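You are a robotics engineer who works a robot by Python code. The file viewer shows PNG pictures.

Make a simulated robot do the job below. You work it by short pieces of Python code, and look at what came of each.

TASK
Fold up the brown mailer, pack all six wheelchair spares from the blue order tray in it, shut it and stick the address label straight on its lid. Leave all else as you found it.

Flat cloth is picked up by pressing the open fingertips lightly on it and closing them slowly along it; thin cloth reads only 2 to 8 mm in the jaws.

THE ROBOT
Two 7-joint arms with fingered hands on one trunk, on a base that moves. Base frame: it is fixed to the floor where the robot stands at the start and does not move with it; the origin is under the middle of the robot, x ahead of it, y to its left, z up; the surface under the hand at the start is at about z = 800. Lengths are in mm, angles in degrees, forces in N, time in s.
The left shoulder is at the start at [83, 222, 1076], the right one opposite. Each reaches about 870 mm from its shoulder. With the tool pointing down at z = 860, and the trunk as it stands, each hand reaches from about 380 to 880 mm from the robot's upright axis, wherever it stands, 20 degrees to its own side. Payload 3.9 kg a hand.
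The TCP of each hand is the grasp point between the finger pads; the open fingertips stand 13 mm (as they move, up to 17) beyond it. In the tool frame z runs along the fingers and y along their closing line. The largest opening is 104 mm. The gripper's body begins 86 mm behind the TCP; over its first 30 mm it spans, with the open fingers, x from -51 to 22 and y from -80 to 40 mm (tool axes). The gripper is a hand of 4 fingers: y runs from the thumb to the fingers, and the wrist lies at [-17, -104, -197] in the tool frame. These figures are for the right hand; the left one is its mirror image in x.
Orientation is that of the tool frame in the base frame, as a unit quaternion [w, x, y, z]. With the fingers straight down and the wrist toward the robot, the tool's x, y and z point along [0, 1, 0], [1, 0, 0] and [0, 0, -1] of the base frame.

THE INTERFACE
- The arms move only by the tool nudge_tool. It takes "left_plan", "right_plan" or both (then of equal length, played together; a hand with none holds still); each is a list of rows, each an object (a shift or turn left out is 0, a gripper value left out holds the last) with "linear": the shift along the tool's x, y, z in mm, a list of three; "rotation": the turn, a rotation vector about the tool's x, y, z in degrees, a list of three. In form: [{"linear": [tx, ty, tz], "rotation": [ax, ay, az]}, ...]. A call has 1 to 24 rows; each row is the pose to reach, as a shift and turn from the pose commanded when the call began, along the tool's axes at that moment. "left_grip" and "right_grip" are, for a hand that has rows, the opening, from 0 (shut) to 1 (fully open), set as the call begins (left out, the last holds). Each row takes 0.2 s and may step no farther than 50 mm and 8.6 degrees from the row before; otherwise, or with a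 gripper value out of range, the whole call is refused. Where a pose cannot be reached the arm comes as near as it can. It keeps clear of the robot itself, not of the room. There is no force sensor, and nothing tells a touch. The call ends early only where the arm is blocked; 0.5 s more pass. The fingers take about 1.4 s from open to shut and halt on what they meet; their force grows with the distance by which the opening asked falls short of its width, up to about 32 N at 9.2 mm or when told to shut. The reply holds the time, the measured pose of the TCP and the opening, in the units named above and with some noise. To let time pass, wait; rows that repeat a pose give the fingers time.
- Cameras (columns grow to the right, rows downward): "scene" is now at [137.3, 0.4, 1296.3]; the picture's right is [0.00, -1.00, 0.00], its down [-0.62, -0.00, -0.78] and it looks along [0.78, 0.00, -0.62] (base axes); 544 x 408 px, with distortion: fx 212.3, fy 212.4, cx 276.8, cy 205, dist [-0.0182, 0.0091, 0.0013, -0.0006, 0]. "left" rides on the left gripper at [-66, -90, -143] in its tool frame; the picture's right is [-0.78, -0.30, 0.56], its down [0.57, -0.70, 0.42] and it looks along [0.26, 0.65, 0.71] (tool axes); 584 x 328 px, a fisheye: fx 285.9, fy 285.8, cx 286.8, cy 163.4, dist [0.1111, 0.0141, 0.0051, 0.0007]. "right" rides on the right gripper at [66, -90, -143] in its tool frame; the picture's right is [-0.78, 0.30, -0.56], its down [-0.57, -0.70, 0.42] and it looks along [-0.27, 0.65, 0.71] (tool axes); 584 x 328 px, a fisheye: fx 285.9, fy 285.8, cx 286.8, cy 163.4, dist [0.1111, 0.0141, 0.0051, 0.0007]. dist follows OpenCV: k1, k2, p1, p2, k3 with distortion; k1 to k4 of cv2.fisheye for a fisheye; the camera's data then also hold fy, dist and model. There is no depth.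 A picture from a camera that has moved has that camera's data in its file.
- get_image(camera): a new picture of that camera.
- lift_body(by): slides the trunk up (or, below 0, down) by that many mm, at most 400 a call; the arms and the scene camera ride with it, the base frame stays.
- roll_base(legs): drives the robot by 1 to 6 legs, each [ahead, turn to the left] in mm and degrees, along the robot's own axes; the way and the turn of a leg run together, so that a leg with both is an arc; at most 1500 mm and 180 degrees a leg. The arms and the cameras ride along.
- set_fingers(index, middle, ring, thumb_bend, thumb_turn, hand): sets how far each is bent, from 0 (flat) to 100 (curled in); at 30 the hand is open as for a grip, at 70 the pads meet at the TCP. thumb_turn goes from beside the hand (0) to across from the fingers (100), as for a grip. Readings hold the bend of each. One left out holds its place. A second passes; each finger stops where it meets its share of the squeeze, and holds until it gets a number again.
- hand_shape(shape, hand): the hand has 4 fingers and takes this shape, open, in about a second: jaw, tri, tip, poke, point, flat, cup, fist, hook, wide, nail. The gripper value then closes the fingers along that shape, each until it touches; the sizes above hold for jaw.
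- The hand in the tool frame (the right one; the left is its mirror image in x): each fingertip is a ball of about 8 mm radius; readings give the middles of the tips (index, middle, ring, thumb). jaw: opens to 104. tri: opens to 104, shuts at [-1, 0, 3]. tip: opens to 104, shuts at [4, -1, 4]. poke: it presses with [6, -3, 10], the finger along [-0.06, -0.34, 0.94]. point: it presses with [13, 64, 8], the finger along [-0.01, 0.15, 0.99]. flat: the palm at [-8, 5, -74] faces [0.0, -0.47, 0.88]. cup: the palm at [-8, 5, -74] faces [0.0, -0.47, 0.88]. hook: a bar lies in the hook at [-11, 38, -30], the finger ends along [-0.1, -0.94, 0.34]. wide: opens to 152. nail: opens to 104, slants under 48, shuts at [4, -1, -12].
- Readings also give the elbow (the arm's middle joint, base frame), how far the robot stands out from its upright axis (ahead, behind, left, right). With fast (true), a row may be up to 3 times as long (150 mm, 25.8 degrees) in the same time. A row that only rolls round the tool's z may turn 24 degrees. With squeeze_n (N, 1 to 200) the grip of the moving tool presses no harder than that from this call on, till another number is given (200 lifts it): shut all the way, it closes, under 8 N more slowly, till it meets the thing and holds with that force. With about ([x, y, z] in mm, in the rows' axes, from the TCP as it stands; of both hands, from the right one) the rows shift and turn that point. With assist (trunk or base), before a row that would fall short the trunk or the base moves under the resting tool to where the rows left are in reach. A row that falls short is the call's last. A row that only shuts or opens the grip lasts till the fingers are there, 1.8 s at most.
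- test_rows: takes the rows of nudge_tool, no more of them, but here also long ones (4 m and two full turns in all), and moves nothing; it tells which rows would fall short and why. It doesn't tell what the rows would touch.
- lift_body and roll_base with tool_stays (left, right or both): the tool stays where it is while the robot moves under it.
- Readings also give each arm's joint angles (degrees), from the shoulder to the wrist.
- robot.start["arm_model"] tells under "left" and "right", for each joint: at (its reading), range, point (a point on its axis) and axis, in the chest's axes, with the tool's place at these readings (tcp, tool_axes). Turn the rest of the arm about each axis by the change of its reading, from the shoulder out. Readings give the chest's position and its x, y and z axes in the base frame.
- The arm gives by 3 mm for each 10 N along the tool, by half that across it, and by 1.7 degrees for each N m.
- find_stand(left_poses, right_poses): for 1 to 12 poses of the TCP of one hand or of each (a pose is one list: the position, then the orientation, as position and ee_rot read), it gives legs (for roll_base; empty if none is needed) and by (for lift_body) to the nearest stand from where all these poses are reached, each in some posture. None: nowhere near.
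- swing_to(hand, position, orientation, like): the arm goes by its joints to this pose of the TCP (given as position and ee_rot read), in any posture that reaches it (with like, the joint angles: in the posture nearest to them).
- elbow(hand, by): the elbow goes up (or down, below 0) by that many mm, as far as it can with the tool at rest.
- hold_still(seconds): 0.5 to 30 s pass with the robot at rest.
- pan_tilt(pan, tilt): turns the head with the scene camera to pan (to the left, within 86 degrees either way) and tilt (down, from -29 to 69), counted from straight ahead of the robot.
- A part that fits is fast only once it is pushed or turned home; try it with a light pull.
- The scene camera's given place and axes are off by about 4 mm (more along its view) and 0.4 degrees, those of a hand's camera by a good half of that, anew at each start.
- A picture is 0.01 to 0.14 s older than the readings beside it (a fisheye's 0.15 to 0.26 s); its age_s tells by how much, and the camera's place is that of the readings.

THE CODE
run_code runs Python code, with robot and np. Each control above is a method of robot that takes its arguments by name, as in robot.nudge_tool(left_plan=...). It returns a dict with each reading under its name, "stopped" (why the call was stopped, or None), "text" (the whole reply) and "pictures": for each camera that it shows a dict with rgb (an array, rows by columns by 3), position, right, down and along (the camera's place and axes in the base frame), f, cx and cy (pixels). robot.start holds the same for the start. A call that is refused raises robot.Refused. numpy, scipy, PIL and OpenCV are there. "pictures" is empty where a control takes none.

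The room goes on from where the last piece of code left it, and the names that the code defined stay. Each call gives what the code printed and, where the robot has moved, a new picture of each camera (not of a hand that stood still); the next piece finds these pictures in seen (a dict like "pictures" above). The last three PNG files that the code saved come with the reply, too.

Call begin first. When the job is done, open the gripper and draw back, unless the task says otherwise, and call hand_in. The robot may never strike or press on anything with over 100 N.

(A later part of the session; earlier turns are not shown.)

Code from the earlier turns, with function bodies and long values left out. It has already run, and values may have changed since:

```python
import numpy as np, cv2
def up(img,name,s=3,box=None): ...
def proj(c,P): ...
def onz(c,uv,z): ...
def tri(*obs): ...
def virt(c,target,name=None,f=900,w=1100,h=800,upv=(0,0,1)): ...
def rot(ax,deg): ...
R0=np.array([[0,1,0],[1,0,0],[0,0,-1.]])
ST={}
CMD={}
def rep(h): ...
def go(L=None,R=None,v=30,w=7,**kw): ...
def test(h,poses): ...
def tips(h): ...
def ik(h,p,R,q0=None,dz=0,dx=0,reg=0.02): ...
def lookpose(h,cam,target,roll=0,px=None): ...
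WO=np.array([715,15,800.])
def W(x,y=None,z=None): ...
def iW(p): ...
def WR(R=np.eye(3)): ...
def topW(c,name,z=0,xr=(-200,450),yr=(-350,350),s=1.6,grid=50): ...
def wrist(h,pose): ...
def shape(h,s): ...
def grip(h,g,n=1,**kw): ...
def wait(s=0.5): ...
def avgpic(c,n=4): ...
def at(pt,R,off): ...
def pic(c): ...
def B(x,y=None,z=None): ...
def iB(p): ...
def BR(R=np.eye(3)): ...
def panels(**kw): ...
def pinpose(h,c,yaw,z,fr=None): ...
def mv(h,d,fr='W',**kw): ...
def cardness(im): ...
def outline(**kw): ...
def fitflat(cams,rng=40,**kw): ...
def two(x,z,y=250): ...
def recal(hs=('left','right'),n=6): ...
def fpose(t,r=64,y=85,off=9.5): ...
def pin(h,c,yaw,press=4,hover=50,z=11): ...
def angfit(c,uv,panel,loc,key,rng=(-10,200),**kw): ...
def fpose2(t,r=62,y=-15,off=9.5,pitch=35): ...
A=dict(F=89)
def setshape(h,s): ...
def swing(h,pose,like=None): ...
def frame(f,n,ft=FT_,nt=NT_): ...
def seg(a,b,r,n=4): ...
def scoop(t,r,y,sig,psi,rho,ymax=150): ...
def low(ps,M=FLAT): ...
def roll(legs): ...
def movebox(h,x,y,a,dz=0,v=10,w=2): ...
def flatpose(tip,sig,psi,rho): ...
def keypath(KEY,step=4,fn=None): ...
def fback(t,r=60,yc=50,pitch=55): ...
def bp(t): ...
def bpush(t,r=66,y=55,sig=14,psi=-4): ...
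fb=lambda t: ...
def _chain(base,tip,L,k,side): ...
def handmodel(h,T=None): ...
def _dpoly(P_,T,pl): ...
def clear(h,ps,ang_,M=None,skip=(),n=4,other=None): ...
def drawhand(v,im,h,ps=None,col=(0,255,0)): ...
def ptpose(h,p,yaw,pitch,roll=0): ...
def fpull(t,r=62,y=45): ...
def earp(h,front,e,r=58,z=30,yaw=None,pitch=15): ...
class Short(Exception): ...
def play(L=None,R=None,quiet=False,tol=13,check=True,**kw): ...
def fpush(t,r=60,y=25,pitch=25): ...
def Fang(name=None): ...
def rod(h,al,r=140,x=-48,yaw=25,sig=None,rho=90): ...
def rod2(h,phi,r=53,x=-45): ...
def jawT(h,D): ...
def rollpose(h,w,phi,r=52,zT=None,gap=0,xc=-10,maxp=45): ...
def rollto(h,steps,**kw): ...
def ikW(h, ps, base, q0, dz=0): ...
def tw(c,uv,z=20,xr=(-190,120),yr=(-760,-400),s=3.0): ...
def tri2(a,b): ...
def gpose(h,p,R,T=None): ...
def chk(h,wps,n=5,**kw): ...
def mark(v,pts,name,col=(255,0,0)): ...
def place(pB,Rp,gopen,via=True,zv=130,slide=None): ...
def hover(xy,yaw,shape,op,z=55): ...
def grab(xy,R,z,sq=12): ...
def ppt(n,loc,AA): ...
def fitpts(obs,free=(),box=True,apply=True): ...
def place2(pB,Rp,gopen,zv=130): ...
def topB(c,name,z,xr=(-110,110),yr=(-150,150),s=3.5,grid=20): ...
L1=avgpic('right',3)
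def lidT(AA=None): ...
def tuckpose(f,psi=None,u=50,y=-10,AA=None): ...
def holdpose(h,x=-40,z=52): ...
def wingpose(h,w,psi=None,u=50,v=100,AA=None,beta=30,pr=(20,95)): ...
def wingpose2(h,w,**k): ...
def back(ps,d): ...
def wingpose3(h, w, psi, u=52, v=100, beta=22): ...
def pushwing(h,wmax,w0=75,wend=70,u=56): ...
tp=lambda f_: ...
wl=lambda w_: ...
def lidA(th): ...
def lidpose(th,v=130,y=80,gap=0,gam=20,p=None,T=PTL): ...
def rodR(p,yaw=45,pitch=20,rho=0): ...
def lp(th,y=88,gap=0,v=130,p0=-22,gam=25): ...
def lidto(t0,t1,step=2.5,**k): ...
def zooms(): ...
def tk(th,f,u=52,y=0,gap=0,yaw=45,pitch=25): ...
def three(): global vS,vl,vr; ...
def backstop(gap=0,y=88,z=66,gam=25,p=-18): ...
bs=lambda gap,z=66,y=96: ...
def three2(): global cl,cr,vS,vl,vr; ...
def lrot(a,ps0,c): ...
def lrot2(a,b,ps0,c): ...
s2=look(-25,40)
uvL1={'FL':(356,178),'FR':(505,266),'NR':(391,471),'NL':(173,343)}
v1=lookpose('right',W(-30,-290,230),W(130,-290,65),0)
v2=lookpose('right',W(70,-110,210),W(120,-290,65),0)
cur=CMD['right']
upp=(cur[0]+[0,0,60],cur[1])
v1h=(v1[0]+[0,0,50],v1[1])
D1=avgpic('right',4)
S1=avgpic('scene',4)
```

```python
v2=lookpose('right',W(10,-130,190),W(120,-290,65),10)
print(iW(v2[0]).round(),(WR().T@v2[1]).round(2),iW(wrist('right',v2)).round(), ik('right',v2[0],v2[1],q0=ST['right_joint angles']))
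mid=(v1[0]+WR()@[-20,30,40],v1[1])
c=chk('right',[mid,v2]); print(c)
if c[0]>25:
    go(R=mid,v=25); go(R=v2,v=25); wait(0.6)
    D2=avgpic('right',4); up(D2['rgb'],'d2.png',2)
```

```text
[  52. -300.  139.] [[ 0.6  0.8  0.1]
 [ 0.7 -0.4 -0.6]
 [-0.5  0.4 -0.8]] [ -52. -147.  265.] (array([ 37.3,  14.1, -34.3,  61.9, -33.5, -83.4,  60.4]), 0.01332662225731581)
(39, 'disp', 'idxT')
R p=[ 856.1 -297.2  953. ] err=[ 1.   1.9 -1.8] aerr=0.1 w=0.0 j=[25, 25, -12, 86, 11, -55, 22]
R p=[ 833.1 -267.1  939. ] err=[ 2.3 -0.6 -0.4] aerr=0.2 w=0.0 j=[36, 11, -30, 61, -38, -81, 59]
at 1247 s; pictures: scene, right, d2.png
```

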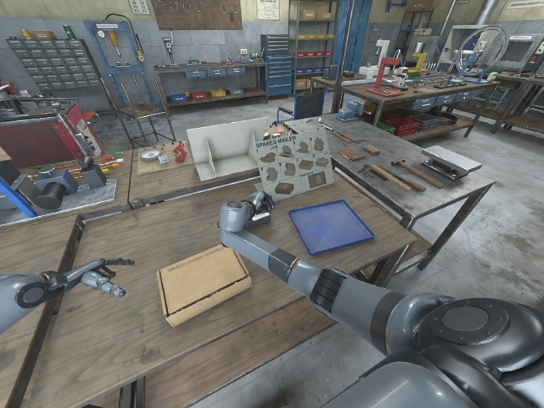

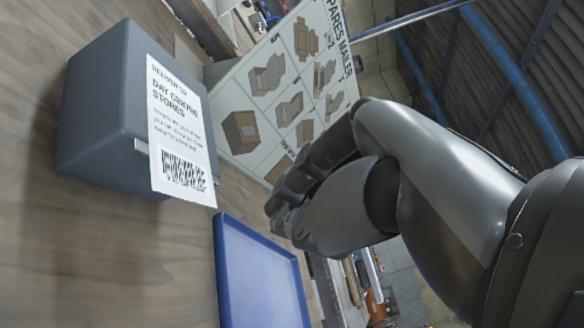

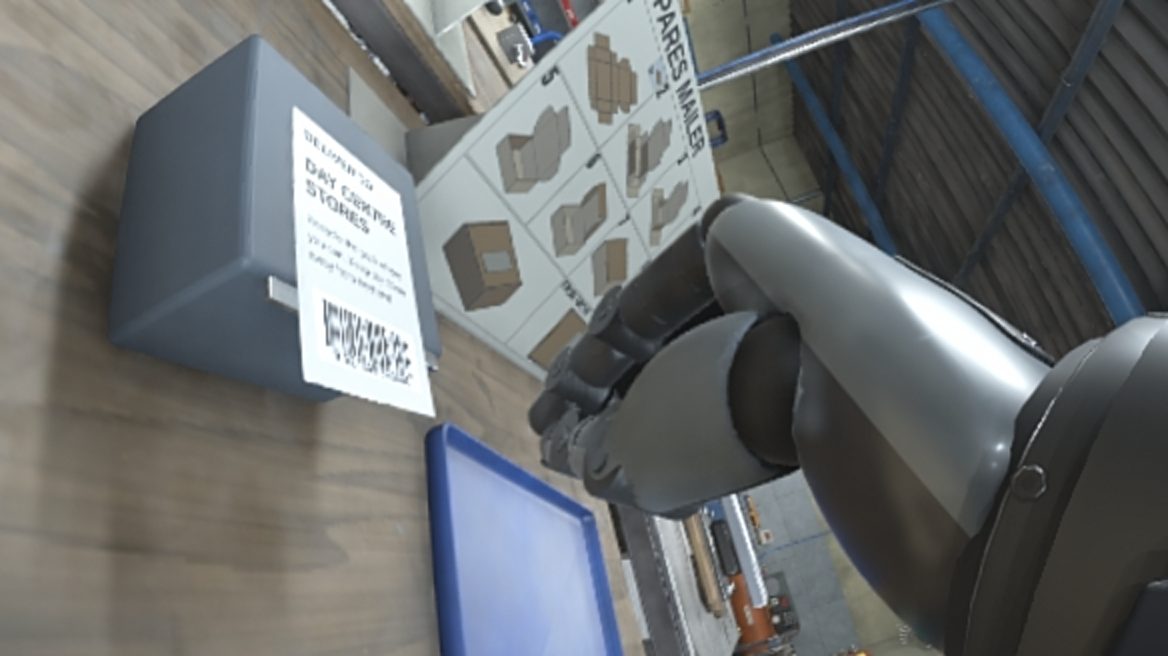

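```python
c1={'FL':(333,172),'FR':(469,261),'NR':(407,447),'NL':(197,334),'pL':(204,272),'pR':(450,411),'bL':(161,357),'bR':(390,481)}
c2={'FL':(293,106),'FR':(399,193),'NR':(435,418),'NL':(304,381),'pL':(268,298),'pR':(437,371),'bL':(109,342),'bR':(326,402)}
LP={}
for k in c1:
    r=tri((D1,(np.array(c1[k])+0.5)/2-0.5),(D2,(np.array(c2[k])+0.5)/2-0.5))
    p=r[0] if isinstance(r,tuple) else r
    LP[k]=iW(p); print(k,LP[k].round(1), r[1:] if isinstance(r,tuple) else '')
print([round(np.linalg.norm(LP[a]-LP[b]),1) for a,b in (('FL','FR'),('NL','NR'),('FL','NL'),('FR','NR'))])
zl=np.mean([LP[k][2] for k in('FL','FR','NR','NL')]); print(zl)
topW(D1,'t1.png',z=zl,xr=(60,230),yr=(-370,-210),s=5,grid=10)
topW(D2,'t2.png',z=zl,xr=(60,230),yr=(-370,-210),s=5,grid=10)
```

```text
FL [ 197.2 -248.3   74.2] ([0.2, 0.2],)
FR [ 201.8 -323.7   74.7] ([0.3, 0.3],)
NR [  86.4 -329.5   76.4] ([0.7, 0.7],)
NL [  82.7 -254.8   75. ] ([0.5, 0.5],)
pL [ 107.  -242.    72.9] ([0.4, 0.4],)
pR [ 111.3 -340.    75.1] ([0.8, 0.8],)
bL [ 115.5 -232.9    1. ] ([1.1, 1.1],)
bR [ 119.1 -346.4    5.3] ([0.2, 0.2],)
[np.float64(75.5), np.float64(74.8), np.float64(114.7), np.float64(115.5)]
75.09721028900319
at 1247 s; pictures: t1.png, t2.png
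```

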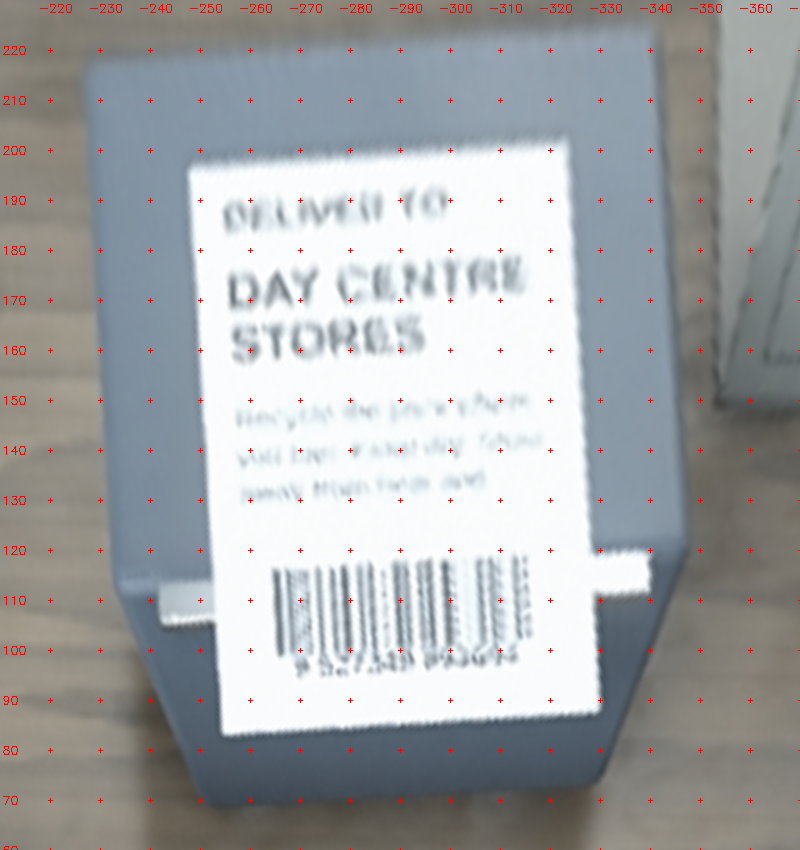

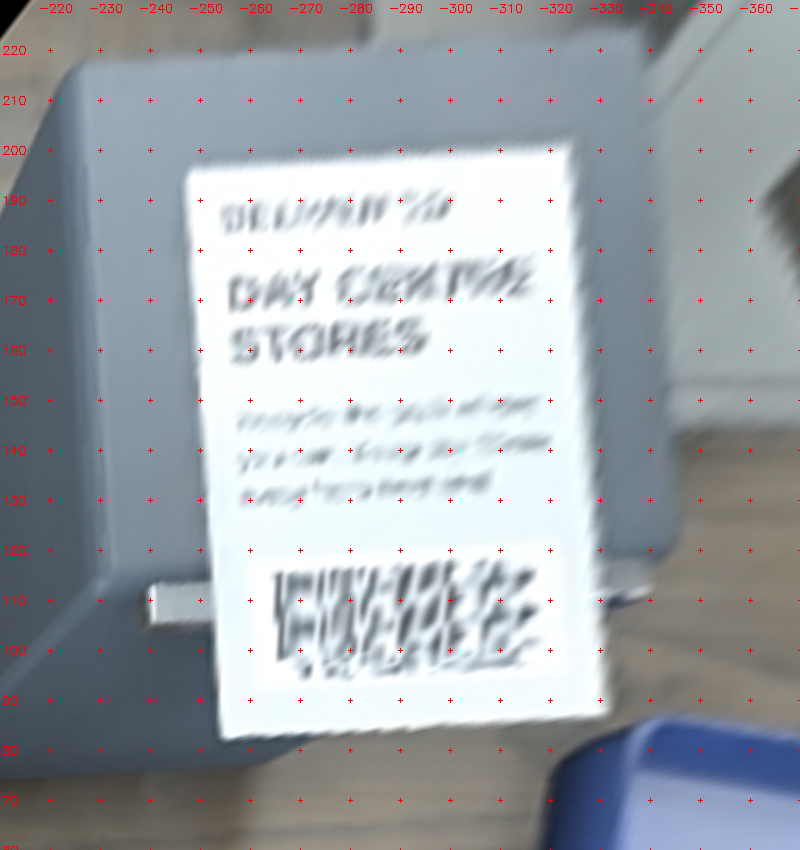

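```python
LO=np.array([84.8,-292.2,75.2]); LA=3.1
def Lp(x,y=None,z=None):
    v=np.array(x if y is None else [x,y,z],float); return W(LO+v@rot('z',LA).T)
def iL(p): return (iW(p)-LO)@rot('z',LA)
def LR(R=np.eye(3)): return WR(rot('z',LA)@R)
RU=np.array([[0,0,1],[-1,0,0],[0,-1,0]],float)  # cols: x=right,y=down,z=fwd
print(np.linalg.det(RU))
def Rp(pitch,yaw=0): return rot('z',yaw)@rot('y',pitch)@RU
PIN=np.array([-2,0,3.5])
pick=at(Lp(11,0,0),LR(Rp(0)),PIN)
pre=at(Lp(-50,0,0),LR(Rp(0)),PIN)
lift=at(Lp(-30,0,80),LR(Rp(0)),PIN)
pl0=at(B(-45,0,150),BR(Rp(0,2)),PIN)
pl1=at(B(-45,0,100),BR(Rp(15,2)),PIN)
pl2=at(B(-45,0,100),BR(Rp(30,2)),PIN)
pl3=at(B(-90,0,100),BR(Rp(30,2)),PIN)
for q0 in ([20,20,-20,80,90,-20,90],[20,20,-20,80,-90,-20,-90],[20,20,-20,80,90,30,90],[20,20,-20,80,-90,30,-90],[20,20,-20,80,0,30,-160],[20,20,-20,80,0,30,160]):
    print('seed',q0); q=q0
    for n,ps in (('pre',pre),('pick',pick),('lift',lift),('pl0',pl0),('pl1',pl1),('pl2',pl2),('pl3',pl3)):
        q,e=ik('right',ps[0],ps[1],q0=q); print('  ',n,np.round(q),round(e,2),iW(wrist('right',ps)).round())
```

```text
1.0
seed [20, 20, -20, 80, 90, -20, 90]
   pre [  94.   37. -147.   90.  164.   39.  166.] 20.42 [-166. -291.  179.]
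   pick [  91.   31. -147.   74.  164.   29.  171.] 19.45 [-105. -287.  179.]
   lift [ 104.   44. -147.   96.  164.   33.  164.] 26.76 [-146. -290.  259.]
   pl0 [ 14.  19. -46. 117. 164.  76.  50.] 0.11 [-319.  -16.  254.]
   pl1 [  0.   0. -31. 110. 164.  76.  25.] 0.02 [-285.  -14.  252.]
   pl2 [  3. -12. -22. 106. 164.  91.  14.] 0.01 [-240.  -11.  290.]
   pl3 [ -4.  -9. -28. 114. 163.  93.  16.] 0.0 [-285.  -12.  290.]
seed [20, 20, -20, 80, -90, -20, -90]
   pre [  21.   48.  -52.   88.   -6.  -33. -109.] 0.03 [-166. -291.  179.]
   pick [  31.   41.  -55.   74.    1.  -29. -112.] 0.0 [-105. -287.  179.]
   lift [  28.   55.  -53.   98.    8.  -40. -113.] 0.01 [-146. -290.  259.]
   pl0 [  24.   25.  -71.  110.  -22.  -78. -101.] 0.01 [-319.  -16.  254.]
   pl1 [  24.   22.  -68.  107.   -6.  -82. -108.] 0.0 [-285.  -14.  252.]
   pl2 [  27.   18.  -60.  107.   12.  -92. -116.] 0.0 [-240.  -11.  290.]
   pl3 [  23.   20.  -63.  114.    8.  -95. -113.] 0.0 [-285.  -12.  290.]
seed [20, 20, -20, 80, 90, 30, 90]
   pre [  94.   37. -147.   90.  164.   39.  166.] 20.42 [-166. -291.  179.]
   pick [  91.   31. -147.   74.  164.   29.  171.] 19.45 [-105. -287.  179.]
   lift [ 104.   44. -147.   96.  164.   33.  164.] 26.76 [-146. -290.  259.]
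   pl0 [ 14.  19. -46. 117. 164.  76.  50.] 0.11 [-319.  -16.  254.]
   pl1 [  0.   0. -31. 110. 164.  76.  25.] 0.02 [-285.  -14.  252.]
   pl2 [  3. -12. -22. 106. 164.  91.  14.] 0.01 [-240.  -11.  290.]
   pl3 [ -4.  -9. -28. 114. 163.  93.  16.] 0.0 [-285.  -12.  290.]
seed [20, 20, -20, 80, -90, 30, -90]
   pre [   7.   -1.   17.   84. -159.   41.  -31.] 0.03 [-166. -291.  179.]
   pick [  19.    1.   19.   69. -160.   38.  -30.] 0.0 [-105. -287.  179.]
   lift [  12.   -0.   18.   92. -164.   54.  -24.] 0.01 [-146. -290.  259.]
   pl0 [ -35.  -23.  -19.  111. -164.   27.  -43.] 58.11 [-319.  -16.  254.]
   pl1 [ -29.  -23.  -12.  108. -164.   41.  -38.] 81.08 [-285.  -14.  252.]
   pl2 [  28.   18.  -42.  102. -164.   92.   46.] 0.03 [-240.  -11.  290.]
   pl3 [  26.   21.  -46.  110. -164.   94.   52.] 0.0 [-285.  -12.  290.]
seed [20, 20, -20, 80, 0, 30, -160]
   pre [   8.   22.  -22.   88.    1.  -38. -151.] 0.01 [-166. -291.  179.]
   pick [  19.   20.  -23.   73.    4.  -34. -152.] 0.0 [-105. -287.  179.]
   lift [  13.   25.  -20.   96.    7.  -49. -153.] 0.0 [-146. -290.  259.]
   pl0 [  -0.    5.  -54.  106.  -38.  -67. -127.] 0.01 [-319.  -16.  254.]
   pl1 [   2.    1.  -50.  103.  -25.  -76. -134.] 0.0 [-285.  -14.  252.]
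   pl2 [   8.   -6.  -43.  101.  -14.  -92. -142.] 0.0 [-240.  -11.  290.]
   pl3 [   1.   -4.  -48.  108.  -17.  -94. -141.] 0.0 [-285.  -12.  290.]
seed [20, 20, -20, 80, 0, 30, 160]
   pre [  8.  -5.   3.  88.   1. -43. 172.] 0.02 [-166. -291.  179.]
   pick [ 21.  -5.   8.  73.  -0. -39. 172.] 0.0 [-105. -287.  179.]
   lift [ 14.  -8.   6.  95.  -1. -55. 171.] 0.0 [-146. -290.  259.]
   pl0 [-31. -23. -38. 114. -25. -42. 172.] 51.63 [-319.  -16.  254.]
   pl1 [-23. -23. -33. 110. -22. -58. 172.] 60.77 [-285.  -14.  252.]
   pl2 [-12. -23. -29. 108. -20. -80. 172.] 72.99 [-240.  -11.  290.]
   pl3 [-25. -23. -37. 115. -25. -77. 172.] 68.22 [-285.  -12.  290.]
at 1247 s; pictures: none, as the robot has not moved
```

```python
fa=(W(-10,-310,240),WR(rot('y',-40)@R0))
print(iW(wrist('right',fa)).round(), chk('right',[fa]))
go(R=fa,v=30)
tgt=at(Lp(-70,0,150),LR(Rp(0)),PIN)
q,e=ik('right',tgt[0],tgt[1],q0=[10,30,-30,100,0,-50,-140]); print(q,e)
swing('right',tgt,like=q)
shape('right','tri'); wait(0.6)
grip('right',0.0,squeeze_n=10); wait(0.5); print(ST['right_bend'],ST['right_fingertips'],ST['right_grip_width'])
grip('right',0.25); wait(0.5); print(ST['right_bend'],ST['right_fingertips'],ST['right_grip_width'])
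```

```text
[-216. -327.  324.] (83, 'disp', 'idxT')
R p=[ 774.4 -289.4 1039.4] err=[ 1.5  0.3 -0.6] aerr=0.5 w=0.0 j=[2, 37, -15, 114, -9, -35, 47]
[  10.5   38.4  -22.6  113.5   12.   -58.4 -144.2] 0.005051436389073963
swing None R p=[ 790.9 -273.8 1024.6] err=[-0.4 -0.3 -0.6] aerr=0.4 w=0.0 j=[11, 42, -25, 114, 13, -57, -141]
[71.0, 72.0, 98.0, 70.0, 100.0] [[7.0, 3.6, 4.3], [-11.0, 1.5, 2.8], [-30.0, -6.3, -57.4], [0.1, -6.1, 1.7]] 0.0
[60.0, 60.0, 95.0, 61.0, 100.0] [[8.4, 21.1, 4.1], [-10.6, 21.0, 3.6], [-29.7, -7.6, -54.0], [0.9, -21.3, 3.1]] 24.3
at 1261 s; pictures: scene, right
```

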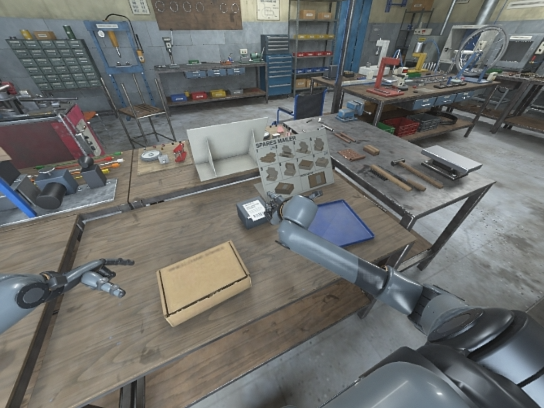

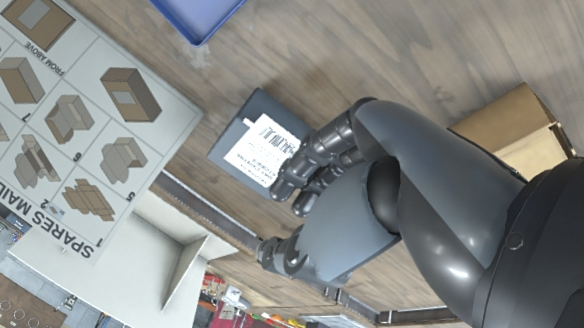

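```python
D3=avgpic('right',6); up(D3['rgb'],'d3.png',2)
r=tri((D3,(117,90)),(D2,(240,131))); print(r)
p=r[0]; print(iW(p))
v=virt(D3,p+WR()@[0,-60,0],'v.png',f=1100,w=1200,h=800)
```

```text
(array([1103.6, -430.1,  837.3]), [5.1, 5.1])
[ 282.1 -519.1   37.3]
at 1261 s; pictures: d3.png, v.png
```

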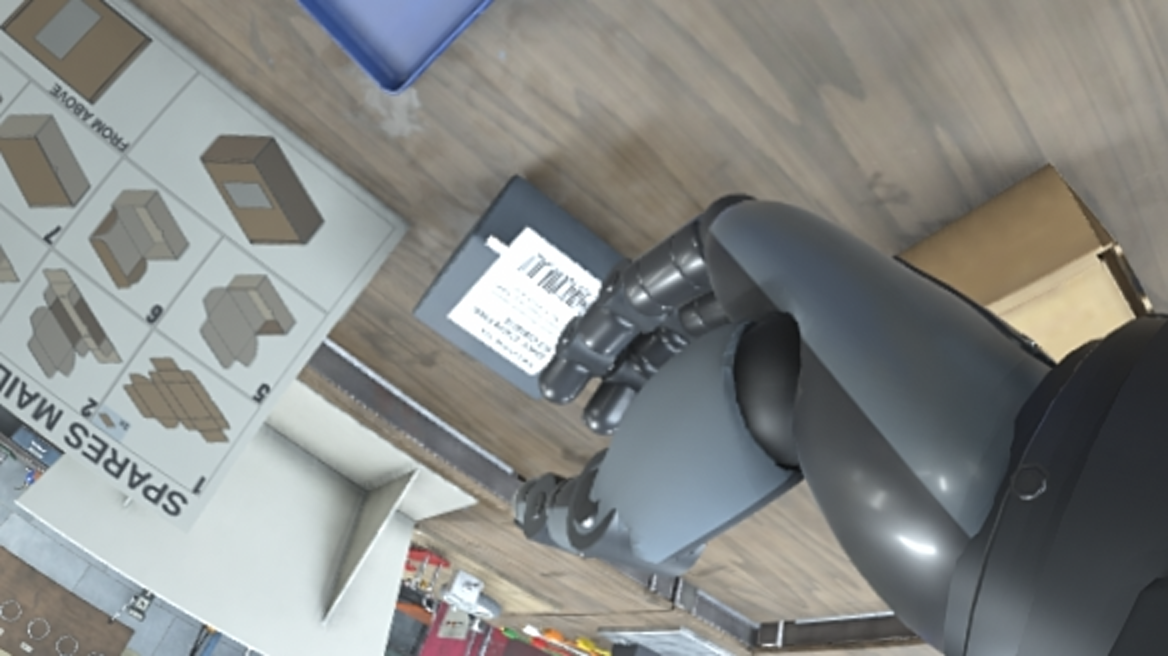

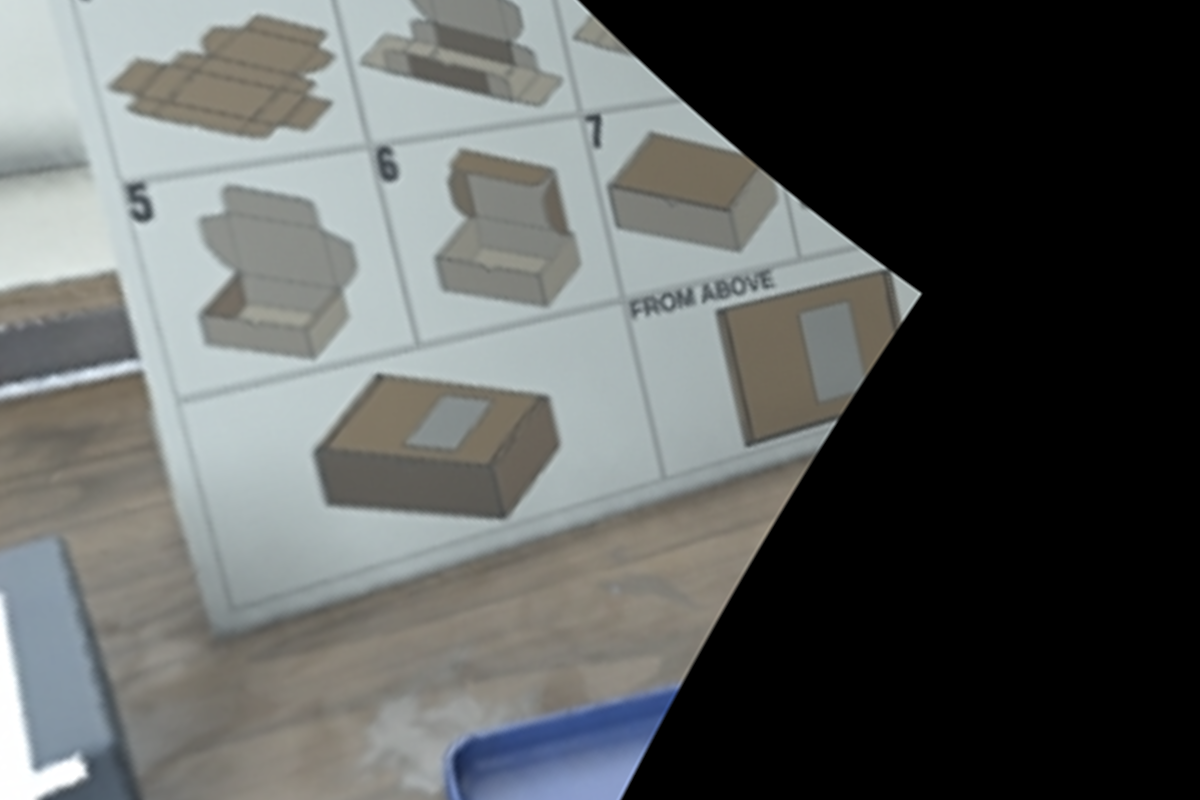

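```python
CT_=np.array([66,-90,-143])
vb=at(W(20,-560,215),WR(Rp(-12,-32)),CT_)
print(iW(vb[0]).round(), iW(wrist('right',vb)).round(), ik('right',vb[0],vb[1],q0=ST['right_joint angles']))
# board corners for safety
print(iW(onz(D3,(203,113),WO[2])).round(), iW(onz(s2,(667/2,365/2),WO[2])).round(), iW(tri((D3,(91,265)),(D1,(385,0)))[0]).round())
```

```text
[ 189. -588.  157.] [  17. -460.  217.] (array([  63.5,   33. , -147. ,   13.5,   40.7,   -8.5,  -45.7]), 25.738216235980623)
[ 244. -384.    0.] [ 237. -806.    0.] [ 402. -387.  263.]
at 1261 s; pictures: none, as the robot has not moved
```

```python
vb=at(W(-25,-520,225),WR(Rp(-10,-35)),CT_)
q,e=ik('right',vb[0],vb[1],q0=ST['right_joint angles'])
print(iW(vb[0]).round(), iW(wrist('right',vb)).round(), q,e)
if e<1:
    go(R=vb,v=30); wait(0.6)
    D4=avgpic('right',6); up(D4['rgb'],'d4.png',2)
    v=virt(D4,W(275,-620,55),'v.png',f=1200,w=1300,h=800)
```

```text
[ 141. -556.  161.] [ -23. -420.  229.] [ 42.2  32.3 -33.   35.7 -17.4 -31.4 -97.4] 0.05352730479075007
R p=[ 974.7 -496.5  961.2] err=[0.9 0.  0. ] aerr=0.2 w=24.3 j=[42, 27, -19, 33, -26, -29, -104]
at 1264 s; pictures: scene, right, d4.png, v.png
```

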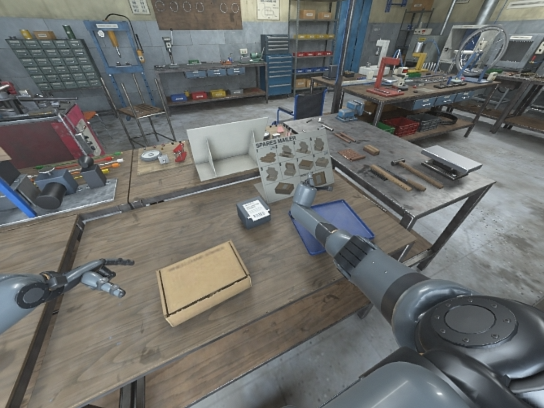

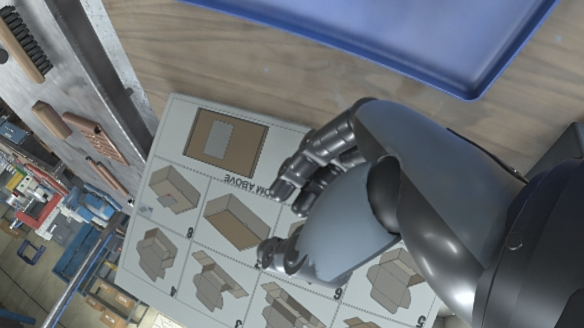

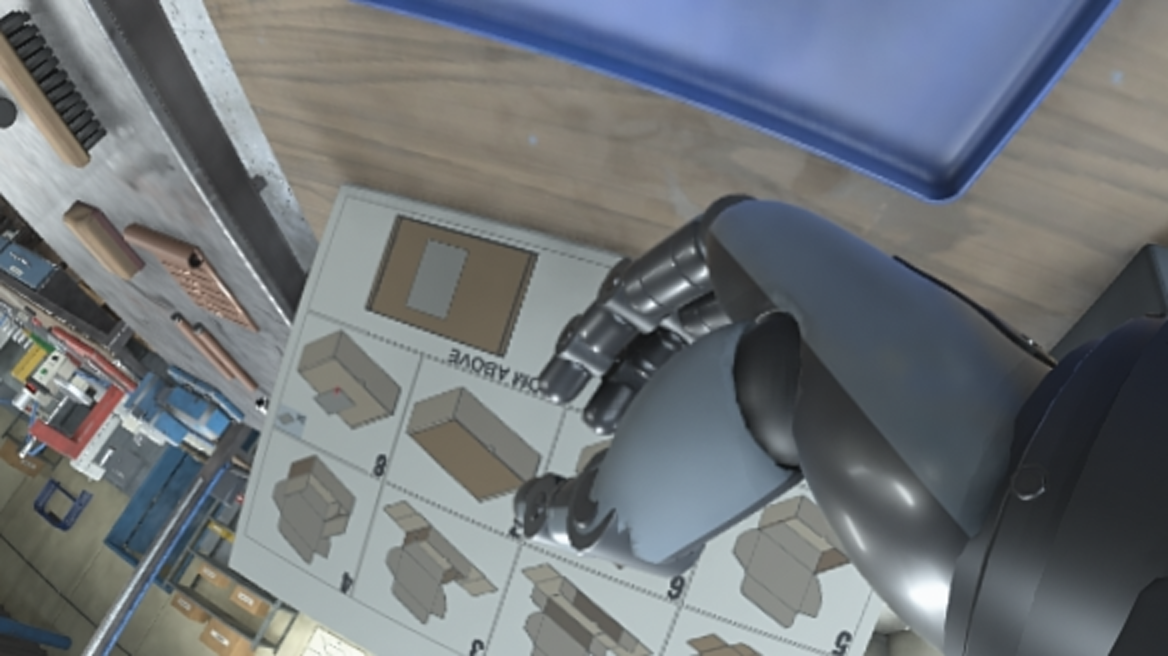

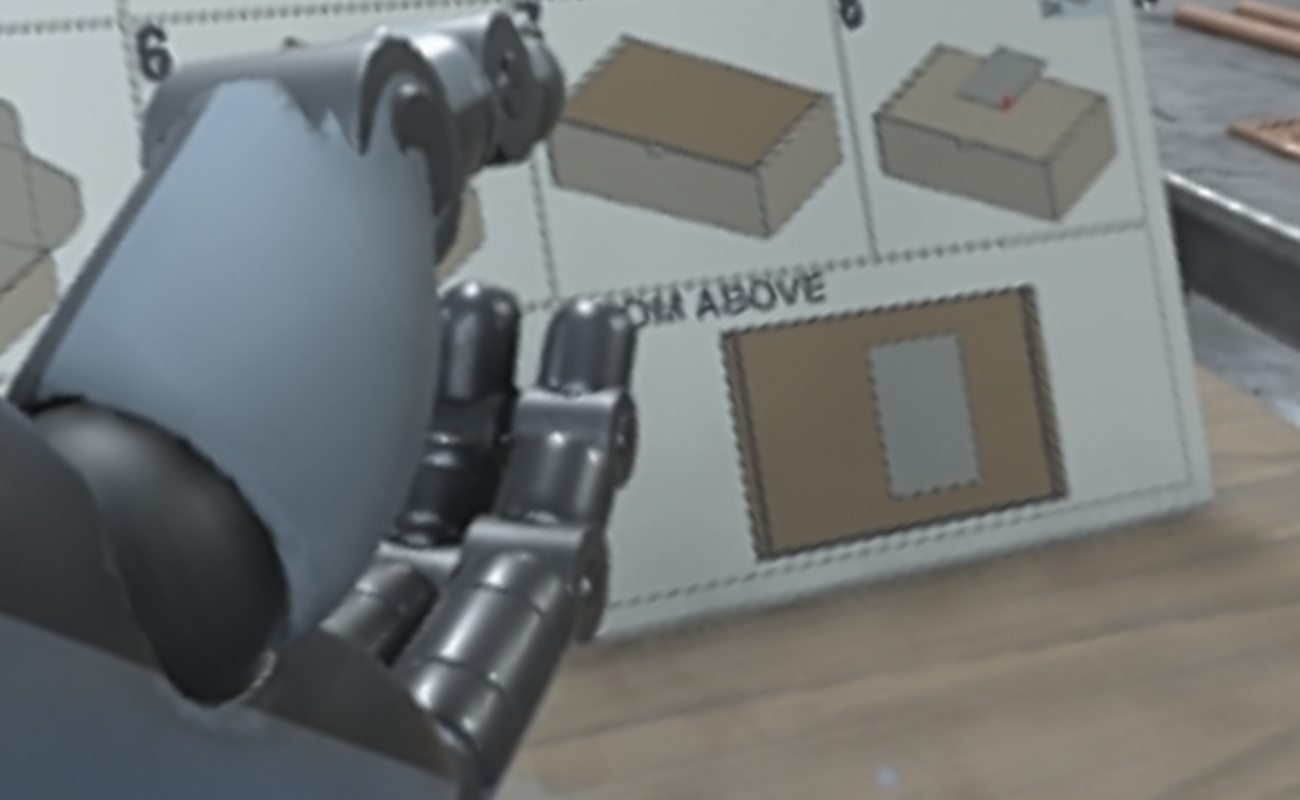

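```python
H=cv2.getPerspectiveTransform(np.float32([(722,334),(1033,286),(1068,495),(757,560)]),np.float32([(85,127.5),(85,-127.5),(-85,-127.5),(-85,127.5)]))
c=cv2.perspectiveTransform(np.float32([[(868,345),(958,332),(983,482),(893,498)]]),H)[0]; print(c.round(1),c.mean(0))
go(R=at(Lp(-70,0,100),LR(Rp(0)),PIN),v=30)
hm=handmodel('right'); print(type(hm), hm if len(str(hm))<2500 else str(hm)[:2500])
pre=at(Lp(-45,0,0),LR(Rp(0)),PIN)
for pt in (0,5,10):
    ps=at(Lp(11,0,0),LR(Rp(pt)),PIN); print(pt,clear('right',ps,A,skip=('disp',)))
```

```text
[[ 59.3  16.9]
 [ 58.1 -57.7]
 [-61.5 -58. ]
 [-59.9  16.5]] [ -1.  -20.6]
R p=[ 788.3 -275.3  975.7] err=[-3.  -1.8  0.5] aerr=0.3 w=24.3 j=[9, 40, -27, 108, 8, -51, -140]
<class 'tuple'> (array([[  11. ,   25. ,  -77. ,    9.5],
       [  10.6,   32.3,  -62.8,    9.5],
       [  10.1,   39.6,  -48.5,    9.5],
       [   9.7,   46.9,  -34.3,    9.5],
       [   9.7,   46.9,  -34.3,    8.5],
       [   9.2,   41.9,  -21.2,    8.5],
       [   8.8,   36.9,   -8.1,    8.5],
       [   8.6,   29. ,   -2. ,    8. ],
       [   8.4,   21.1,    4.1,    8. ],
       [ -11. ,   27. ,  -78. ,    9.5],
       [ -10.9,   33.8,  -63.5,    9.5],
       [ -10.9,   40.5,  -49. ,    9.5],
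       [ -10.8,   47.3,  -34.5,    9.5],
       [ -10.8,   47.3,  -34.5,    8.5],
       [ -10.7,   42.1,  -21.5,    8.5],
       [ -10.7,   36.9,   -8.5,    8.5],
       [ -10.6,   29. ,   -2.5,    8. ],
       [ -10.6,   21. ,    3.6,    8. ],
       [ -33. ,   24. ,  -80. ,    9.5],
       [ -32.2,   24.9,  -64. ,    9.5],
       [ -31.5,   25.8,  -48.1,    9.5],
       [ -30.7,   26.6,  -32.1,    9.5],
       [ -30.7,   26.6,  -32.1,    8.5],
       [ -29.9,   12.7,  -33.6,    8.5],
       [ -29.1,   -1.2,  -35.1,    8.5],
       [ -29.4,   -4.4,  -44.5,    8. ],
       [ -29.7,   -7.6,  -54. ,    8. ],
       [   8. ,  -36. ,  -93. ,   15. ],
       [   7.3,  -36.3,  -70.5,   15. ],
       [   6.6,  -36.6,  -48. ,   15. ],
       [   6.6,  -36.6,  -48. ,   10.5],
       [   5.2,  -33.4,  -32.4,   10.5],
       [   3.9,  -30.2,  -16.8,   10.5],
       [   2.4,  -25.8,   -6.8,    8.5],
       [   0.9,  -21.3,    3.1,    8.5],
       [   6. ,   15. ,  -86. ,   16. ],
       [   2.3,   -5. , -100. ,   16. ],
       [  -1.3,  -25. , -114. ,   16. ],
       [  -5. ,  -45. , -128. ,   16. ],
       [ -13. ,   15. ,  -86. ,   16. ],
       [ -13.5,   -5. , -100. ,   16. ],
       [ -14. ,  -25. , -114. ,   16. ],
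       [ -14.5,  -45. , -128. ,   16. ],
       [ -33. ,   15. ,  -86. ,   16. ],
       [ -30.2,   -5. , -100. ,   16. ],
       [ -27.3,  -25. , -114. ,   16. ],
       [ -24.5,  -45. , -128. ,   16. ],
       [ -17. ,  -58. , -136. ,   36. ],
       [ -17. ,  -70. , -152. ,   36. ],
       [ -17. , -104. , -197. ,   72. ],
       [  66. ,  -90. , -143. ,   20. ],
       [  66. ,  -95. , -150. ,   20. ]]), ['idxP', 'idxP', 'idxP', 'idxP', 'idxM', 'idxM', 'idxM', 'idxT', 'idxT', 'midP', 'midP', 'midP', 'midP', 'midM', 'midM', 'midM', 'midT', 'midT', 'ringP', 'ringP', 'ringP', 'ringP', 'ringM', 'ringM', 'ringM', 'ringT', 'ringT', 'thP', 'thP', 'thP', 'thM', 'thM', 'thM', 'thT', 'thT', 'palm', 'palm', 'palm', 'palm', 'palm', 'palm', 'palm', 'palm', 'palm', 'palm', 'pa
0 [(-8, 'disp', 'idxT'), (18, 'table', 'midP'), (98, 'EFR', 'wrist'), (100, 'SR', 'wrist')]
5 [(-8, 'disp', 'idxT'), (22, 'table', 'midP'), (106, 'EBR', 'palm'), (106, 'SR', 'palm')]
10 [(-8, 'disp', 'idxT'), (26, 'table', 'midP'), (105, 'EBR', 'palm'), (106, 'SR', 'palm')]
at 1267 s; pictures: scene, right
```

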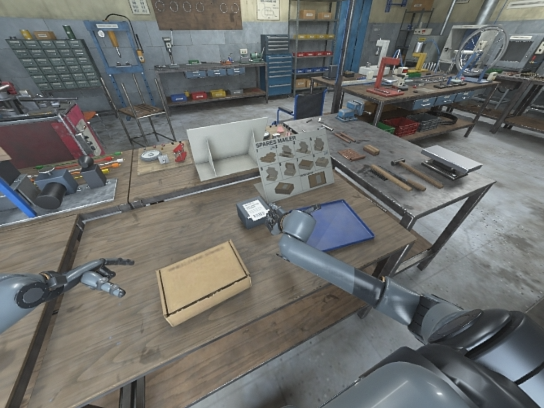

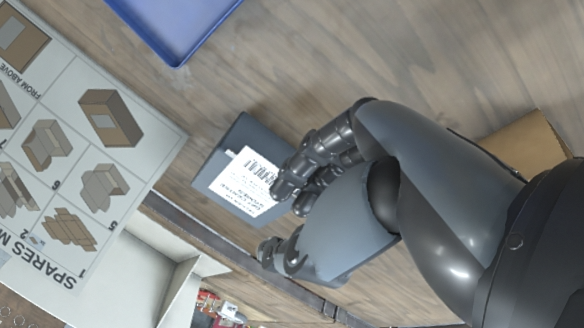

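```python
pre=at(Lp(-35,0,0),LR(Rp(0)),PIN)
go(R=(pre[0]+[0,0,25],pre[1]),v=25); go(R=pre,v=12); recal(('right',),5)
print(iL(CMD['right'][0]+CMD['right'][1]@PIN)); go(R=pre,v=10); wait(0.6)
D5=avgpic('right',4)
v=virt(D5,Lp(0,0,0),f=900,w=1100,h=800)
mark(v,[Lp(0,37.5,0),Lp(0,-37.5,0),Lp(115,37.5,0),Lp(115,-37.5,0)]+list(tips('right')),'v.png')
print(iL(tips('right')).round(1))
```

```text
R p=[ 824.8 -264.4  901. ] err=[-0.2 -0.4  0.8] aerr=0.3 w=24.3 j=[13, 33, -31, 90, 3, -39, -139]
R p=[ 824.7 -264.   875.3] err=[-0.3  0.   0.1] aerr=0.2 w=24.3 j=[13, 30, -31, 85, 1, -36, -139]
recal right [ 0.  -0.7  0.5] [0.2 0.5 0.7] 0.22
[-35.2  -0.6   0.5]
R p=[ 824.3 -262.8  875.5] err=[-0.7  1.2  0.3] aerr=0.3 w=24.3 j=[13, 30, -31, 85, 0, -35, -138]
[[-34.8  -9.2 -20.9]
 [-35.3   9.8 -20.8]
 [-92.9  29.1   7.6]
 [-35.9  -1.6  21.5]]
at 1274 s; pictures: scene, right, v.png
```

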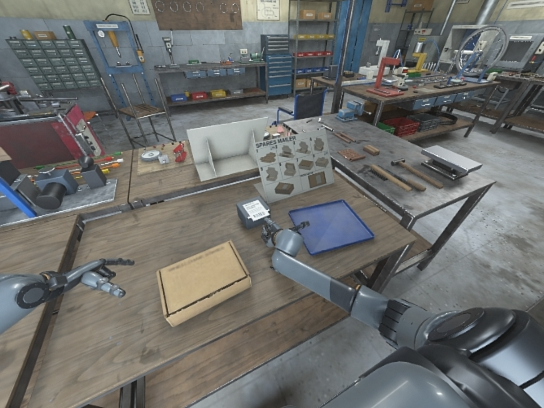

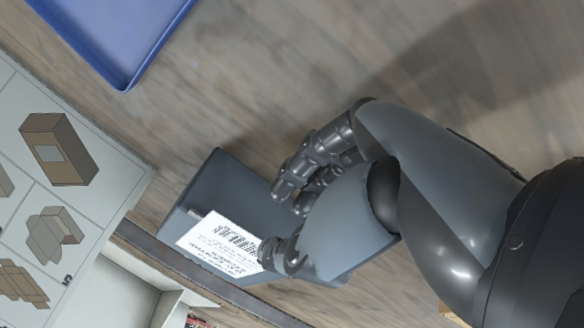

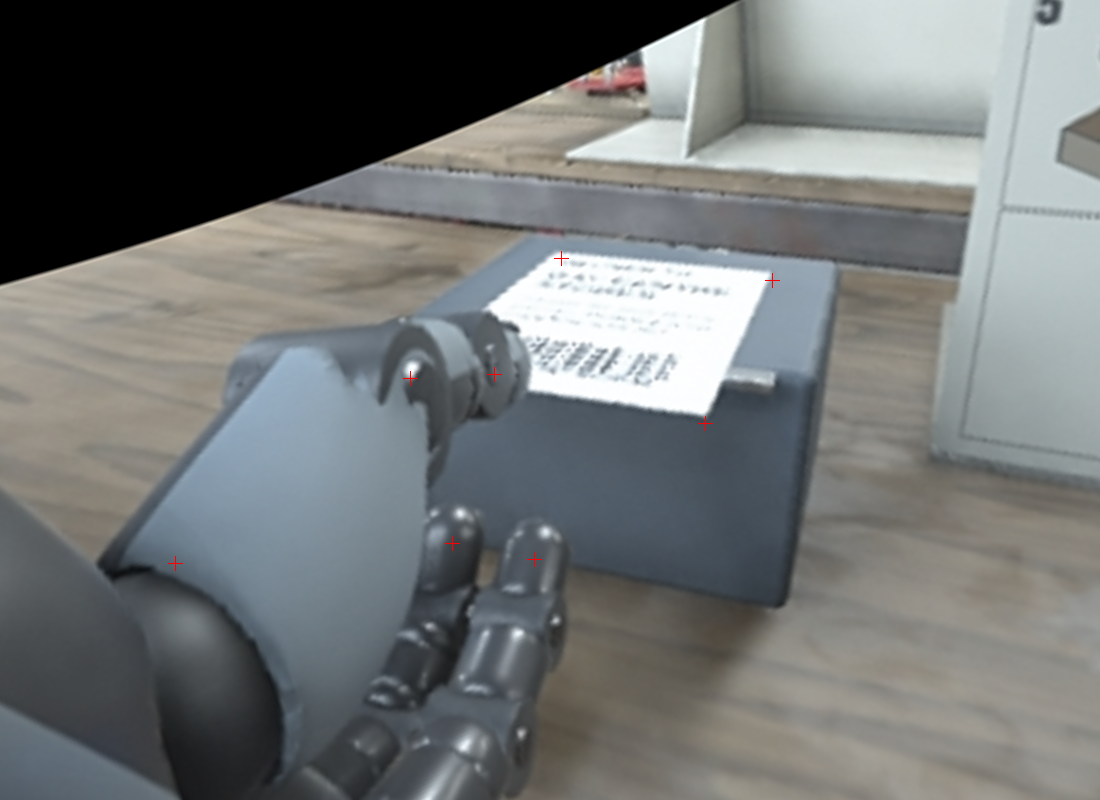

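```python
print(proj(v,np.array([Lp(0,37.5,0),Lp(0,-37.5,0),Lp(115,37.5,0),Lp(115,-37.5,0)])).round())
v3=virt(D3,Lp(50,0,0),f=1400,w=1000,h=800)
mark(v3,[Lp(0,37.5,0),Lp(0,-37.5,0),Lp(115,37.5,0),Lp(115,-37.5,0)],'v3.png')
for uv in ((707,417),(773,272),(555,252)):
    print([iL(onz(v,uv,WO[2]+LO[2]+dz)).round(1) for dz in (0,1,2,3)])
```

```text
[[410. 378.]
 [706. 424.]
 [562. 259.]
 [773. 280.]]
[array([  3.7, -37.1,   0. ]), array([  1.6, -37.4,   1. ]), array([ -0.4, -37.8,   2. ]), array([ -2.5, -38.1,   3. ])]
[array([124.6, -36.3,   0. ]), array([121.2, -36.7,   1. ]), array([117.8, -37. ,   2. ]), array([114.4, -37.4,   3. ])]
[array([122.6,  42.8,   0. ]), array([119.2,  41.6,   1. ]), array([115.9,  40.4,   2. ]), array([112.5,  39.2,   3. ])]
at 1274 s; pictures: v3.png
```

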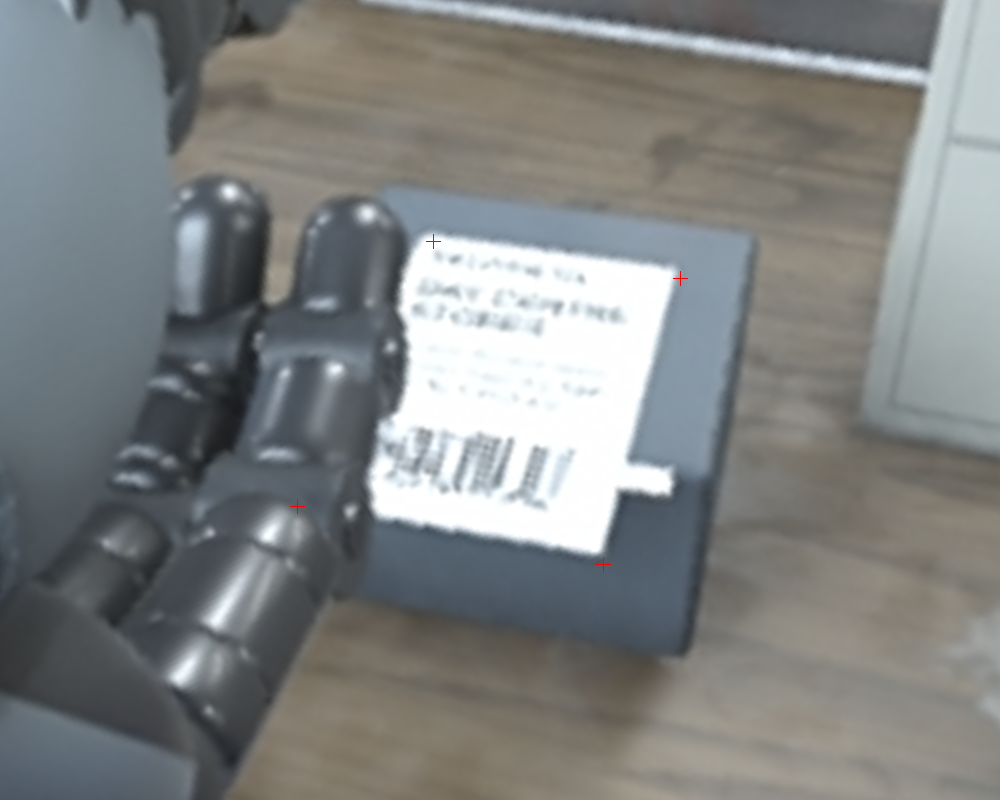

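```python
pick=at(Lp(12,0,1.3),LR(Rp(0)),PIN)
go(R=at(Lp(-10,0,1.3),LR(Rp(0)),PIN),v=10); go(R=pick,v=6); wait(0.6)
D6=avgpic('right',3)
v=virt(D6,Lp(12,0,0),f=1300,w=1100,h=800)
mark(v,[Lp(0,37.5,1.3),Lp(0,-37.5,1.3),Lp(115,37.5,1.3),Lp(115,-37.5,1.3)]+list(tips('right')),'v.png')
print(iL(tips('right')).round(1))
```

```text
R p=[ 848.9 -257.1  876.2] err=[-0.1  0.1 -0.3] aerr=0.4 w=24.3 j=[18, 29, -32, 79, 2, -34, -139]
R p=[ 872.2 -248.6  876.6] err=[2.  2.7 0.1] aerr=0.3 w=24.3 j=[22, 28, -33, 73, 3, -32, -139]
[[ 14.9  -8.6 -19.8]
 [ 14.5  10.4 -19.8]
 [-43.1  29.9   8.5]
 [ 13.8  -0.9  22.5]]
at 1276 s; pictures: scene, right, v.png
```

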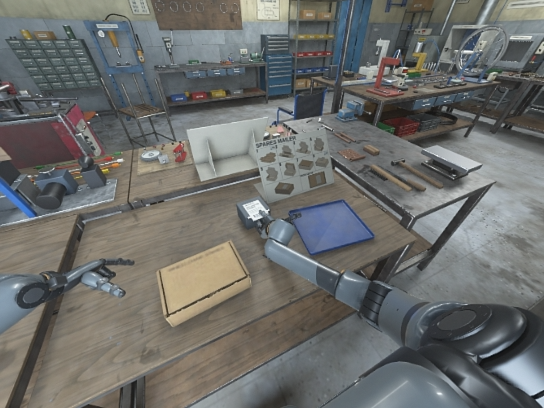

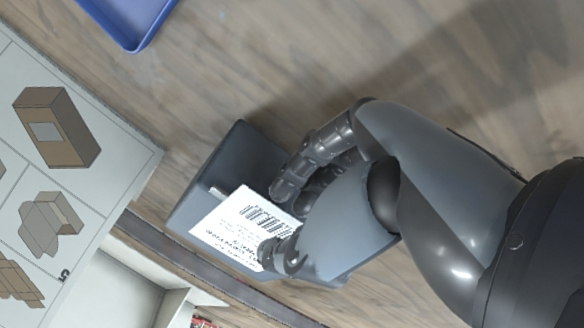

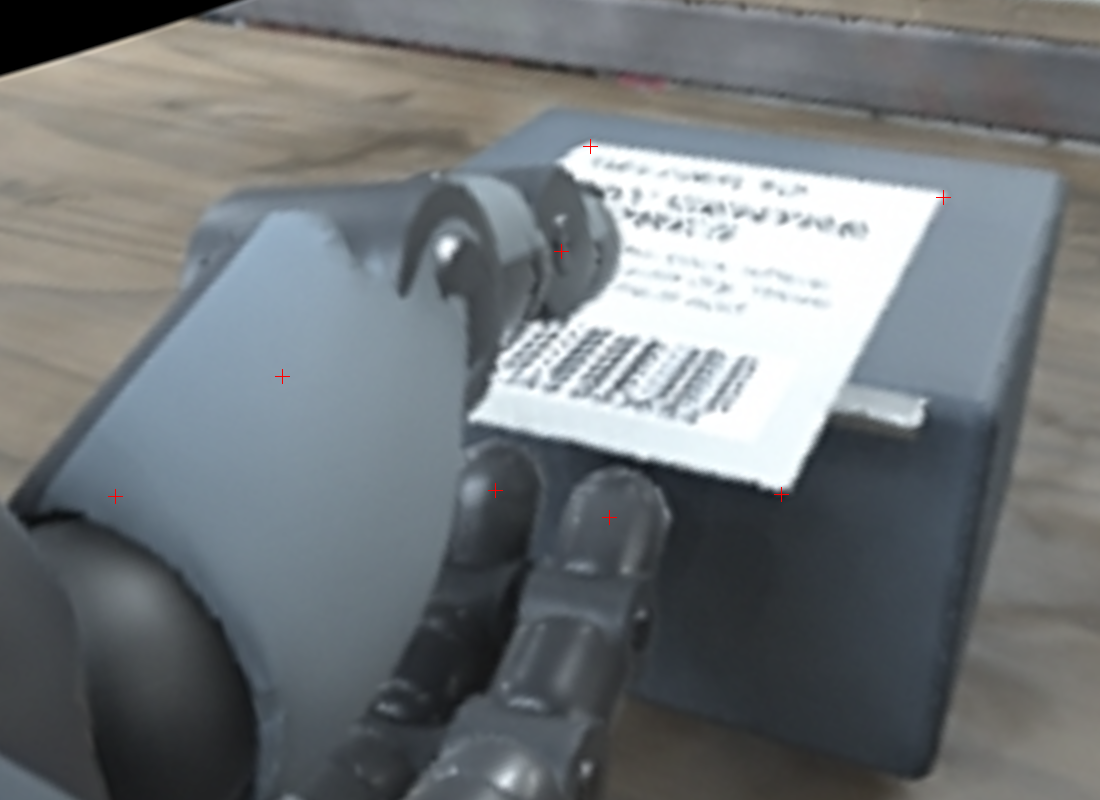

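```python
grip('right',0.09,squeeze_n=10); wait(0.5); print(ST['right_bend'],ST['right_fingertips'],ST['right_grip_width'], rep('right'))
Da=pic('right'); virt(Da,Lp(12,0,0),'va.png',f=1300,w=1000,h=700)
grip('right',0.0,squeeze_n=10); wait(1.0); print(ST['right_bend'],ST['right_fingertips'],ST['right_grip_width'], rep('right'))
D7=avgpic('right',3)
v=virt(D7,Lp(12,0,0),f=1300,w=1100,h=800)
mark(v,[Lp(0,37.5,1.3),Lp(0,-37.5,1.3),Lp(115,37.5,1.3),Lp(115,-37.5,1.3)]+list(tips('right')),'v.png')
print(iL(tips('right')).round(1))
```

```text
[66.0, 67.0, 95.0, 67.0, 100.0] [[8.3, 12.7, 4.4], [-11.1, 12.0, 4.2], [-30.0, -7.1, -53.8], [0.9, -13.2, 2.8]] 8.1 R p=[ 871.9 -248.9  876.4] err=[ 1.7  2.4 -0.1] aerr=0.2 w=8.1 j=[22, 28, -33, 73, 3, -32, -139]
[70.0, 71.0, 100.0, 71.0, 100.0] [[6.9, 4.6, 4.0], [-11.3, 5.5, 3.2], [-29.7, -5.9, -62.7], [0.1, -7.7, 1.9]] 0.0 R p=[ 871.9 -248.9  876.4] err=[ 1.7  2.4 -0.1] aerr=0.3 w=0.0 j=[22, 28, -33, 73, 3, -32, -139]
[[ 14.8  -7.1  -3.4]
 [ 14.   11.1  -4.3]
 [-52.   29.6   6.7]
 [ 12.6  -0.2   8.9]]
at 1280 s; pictures: scene, right, va.png, v.png
```

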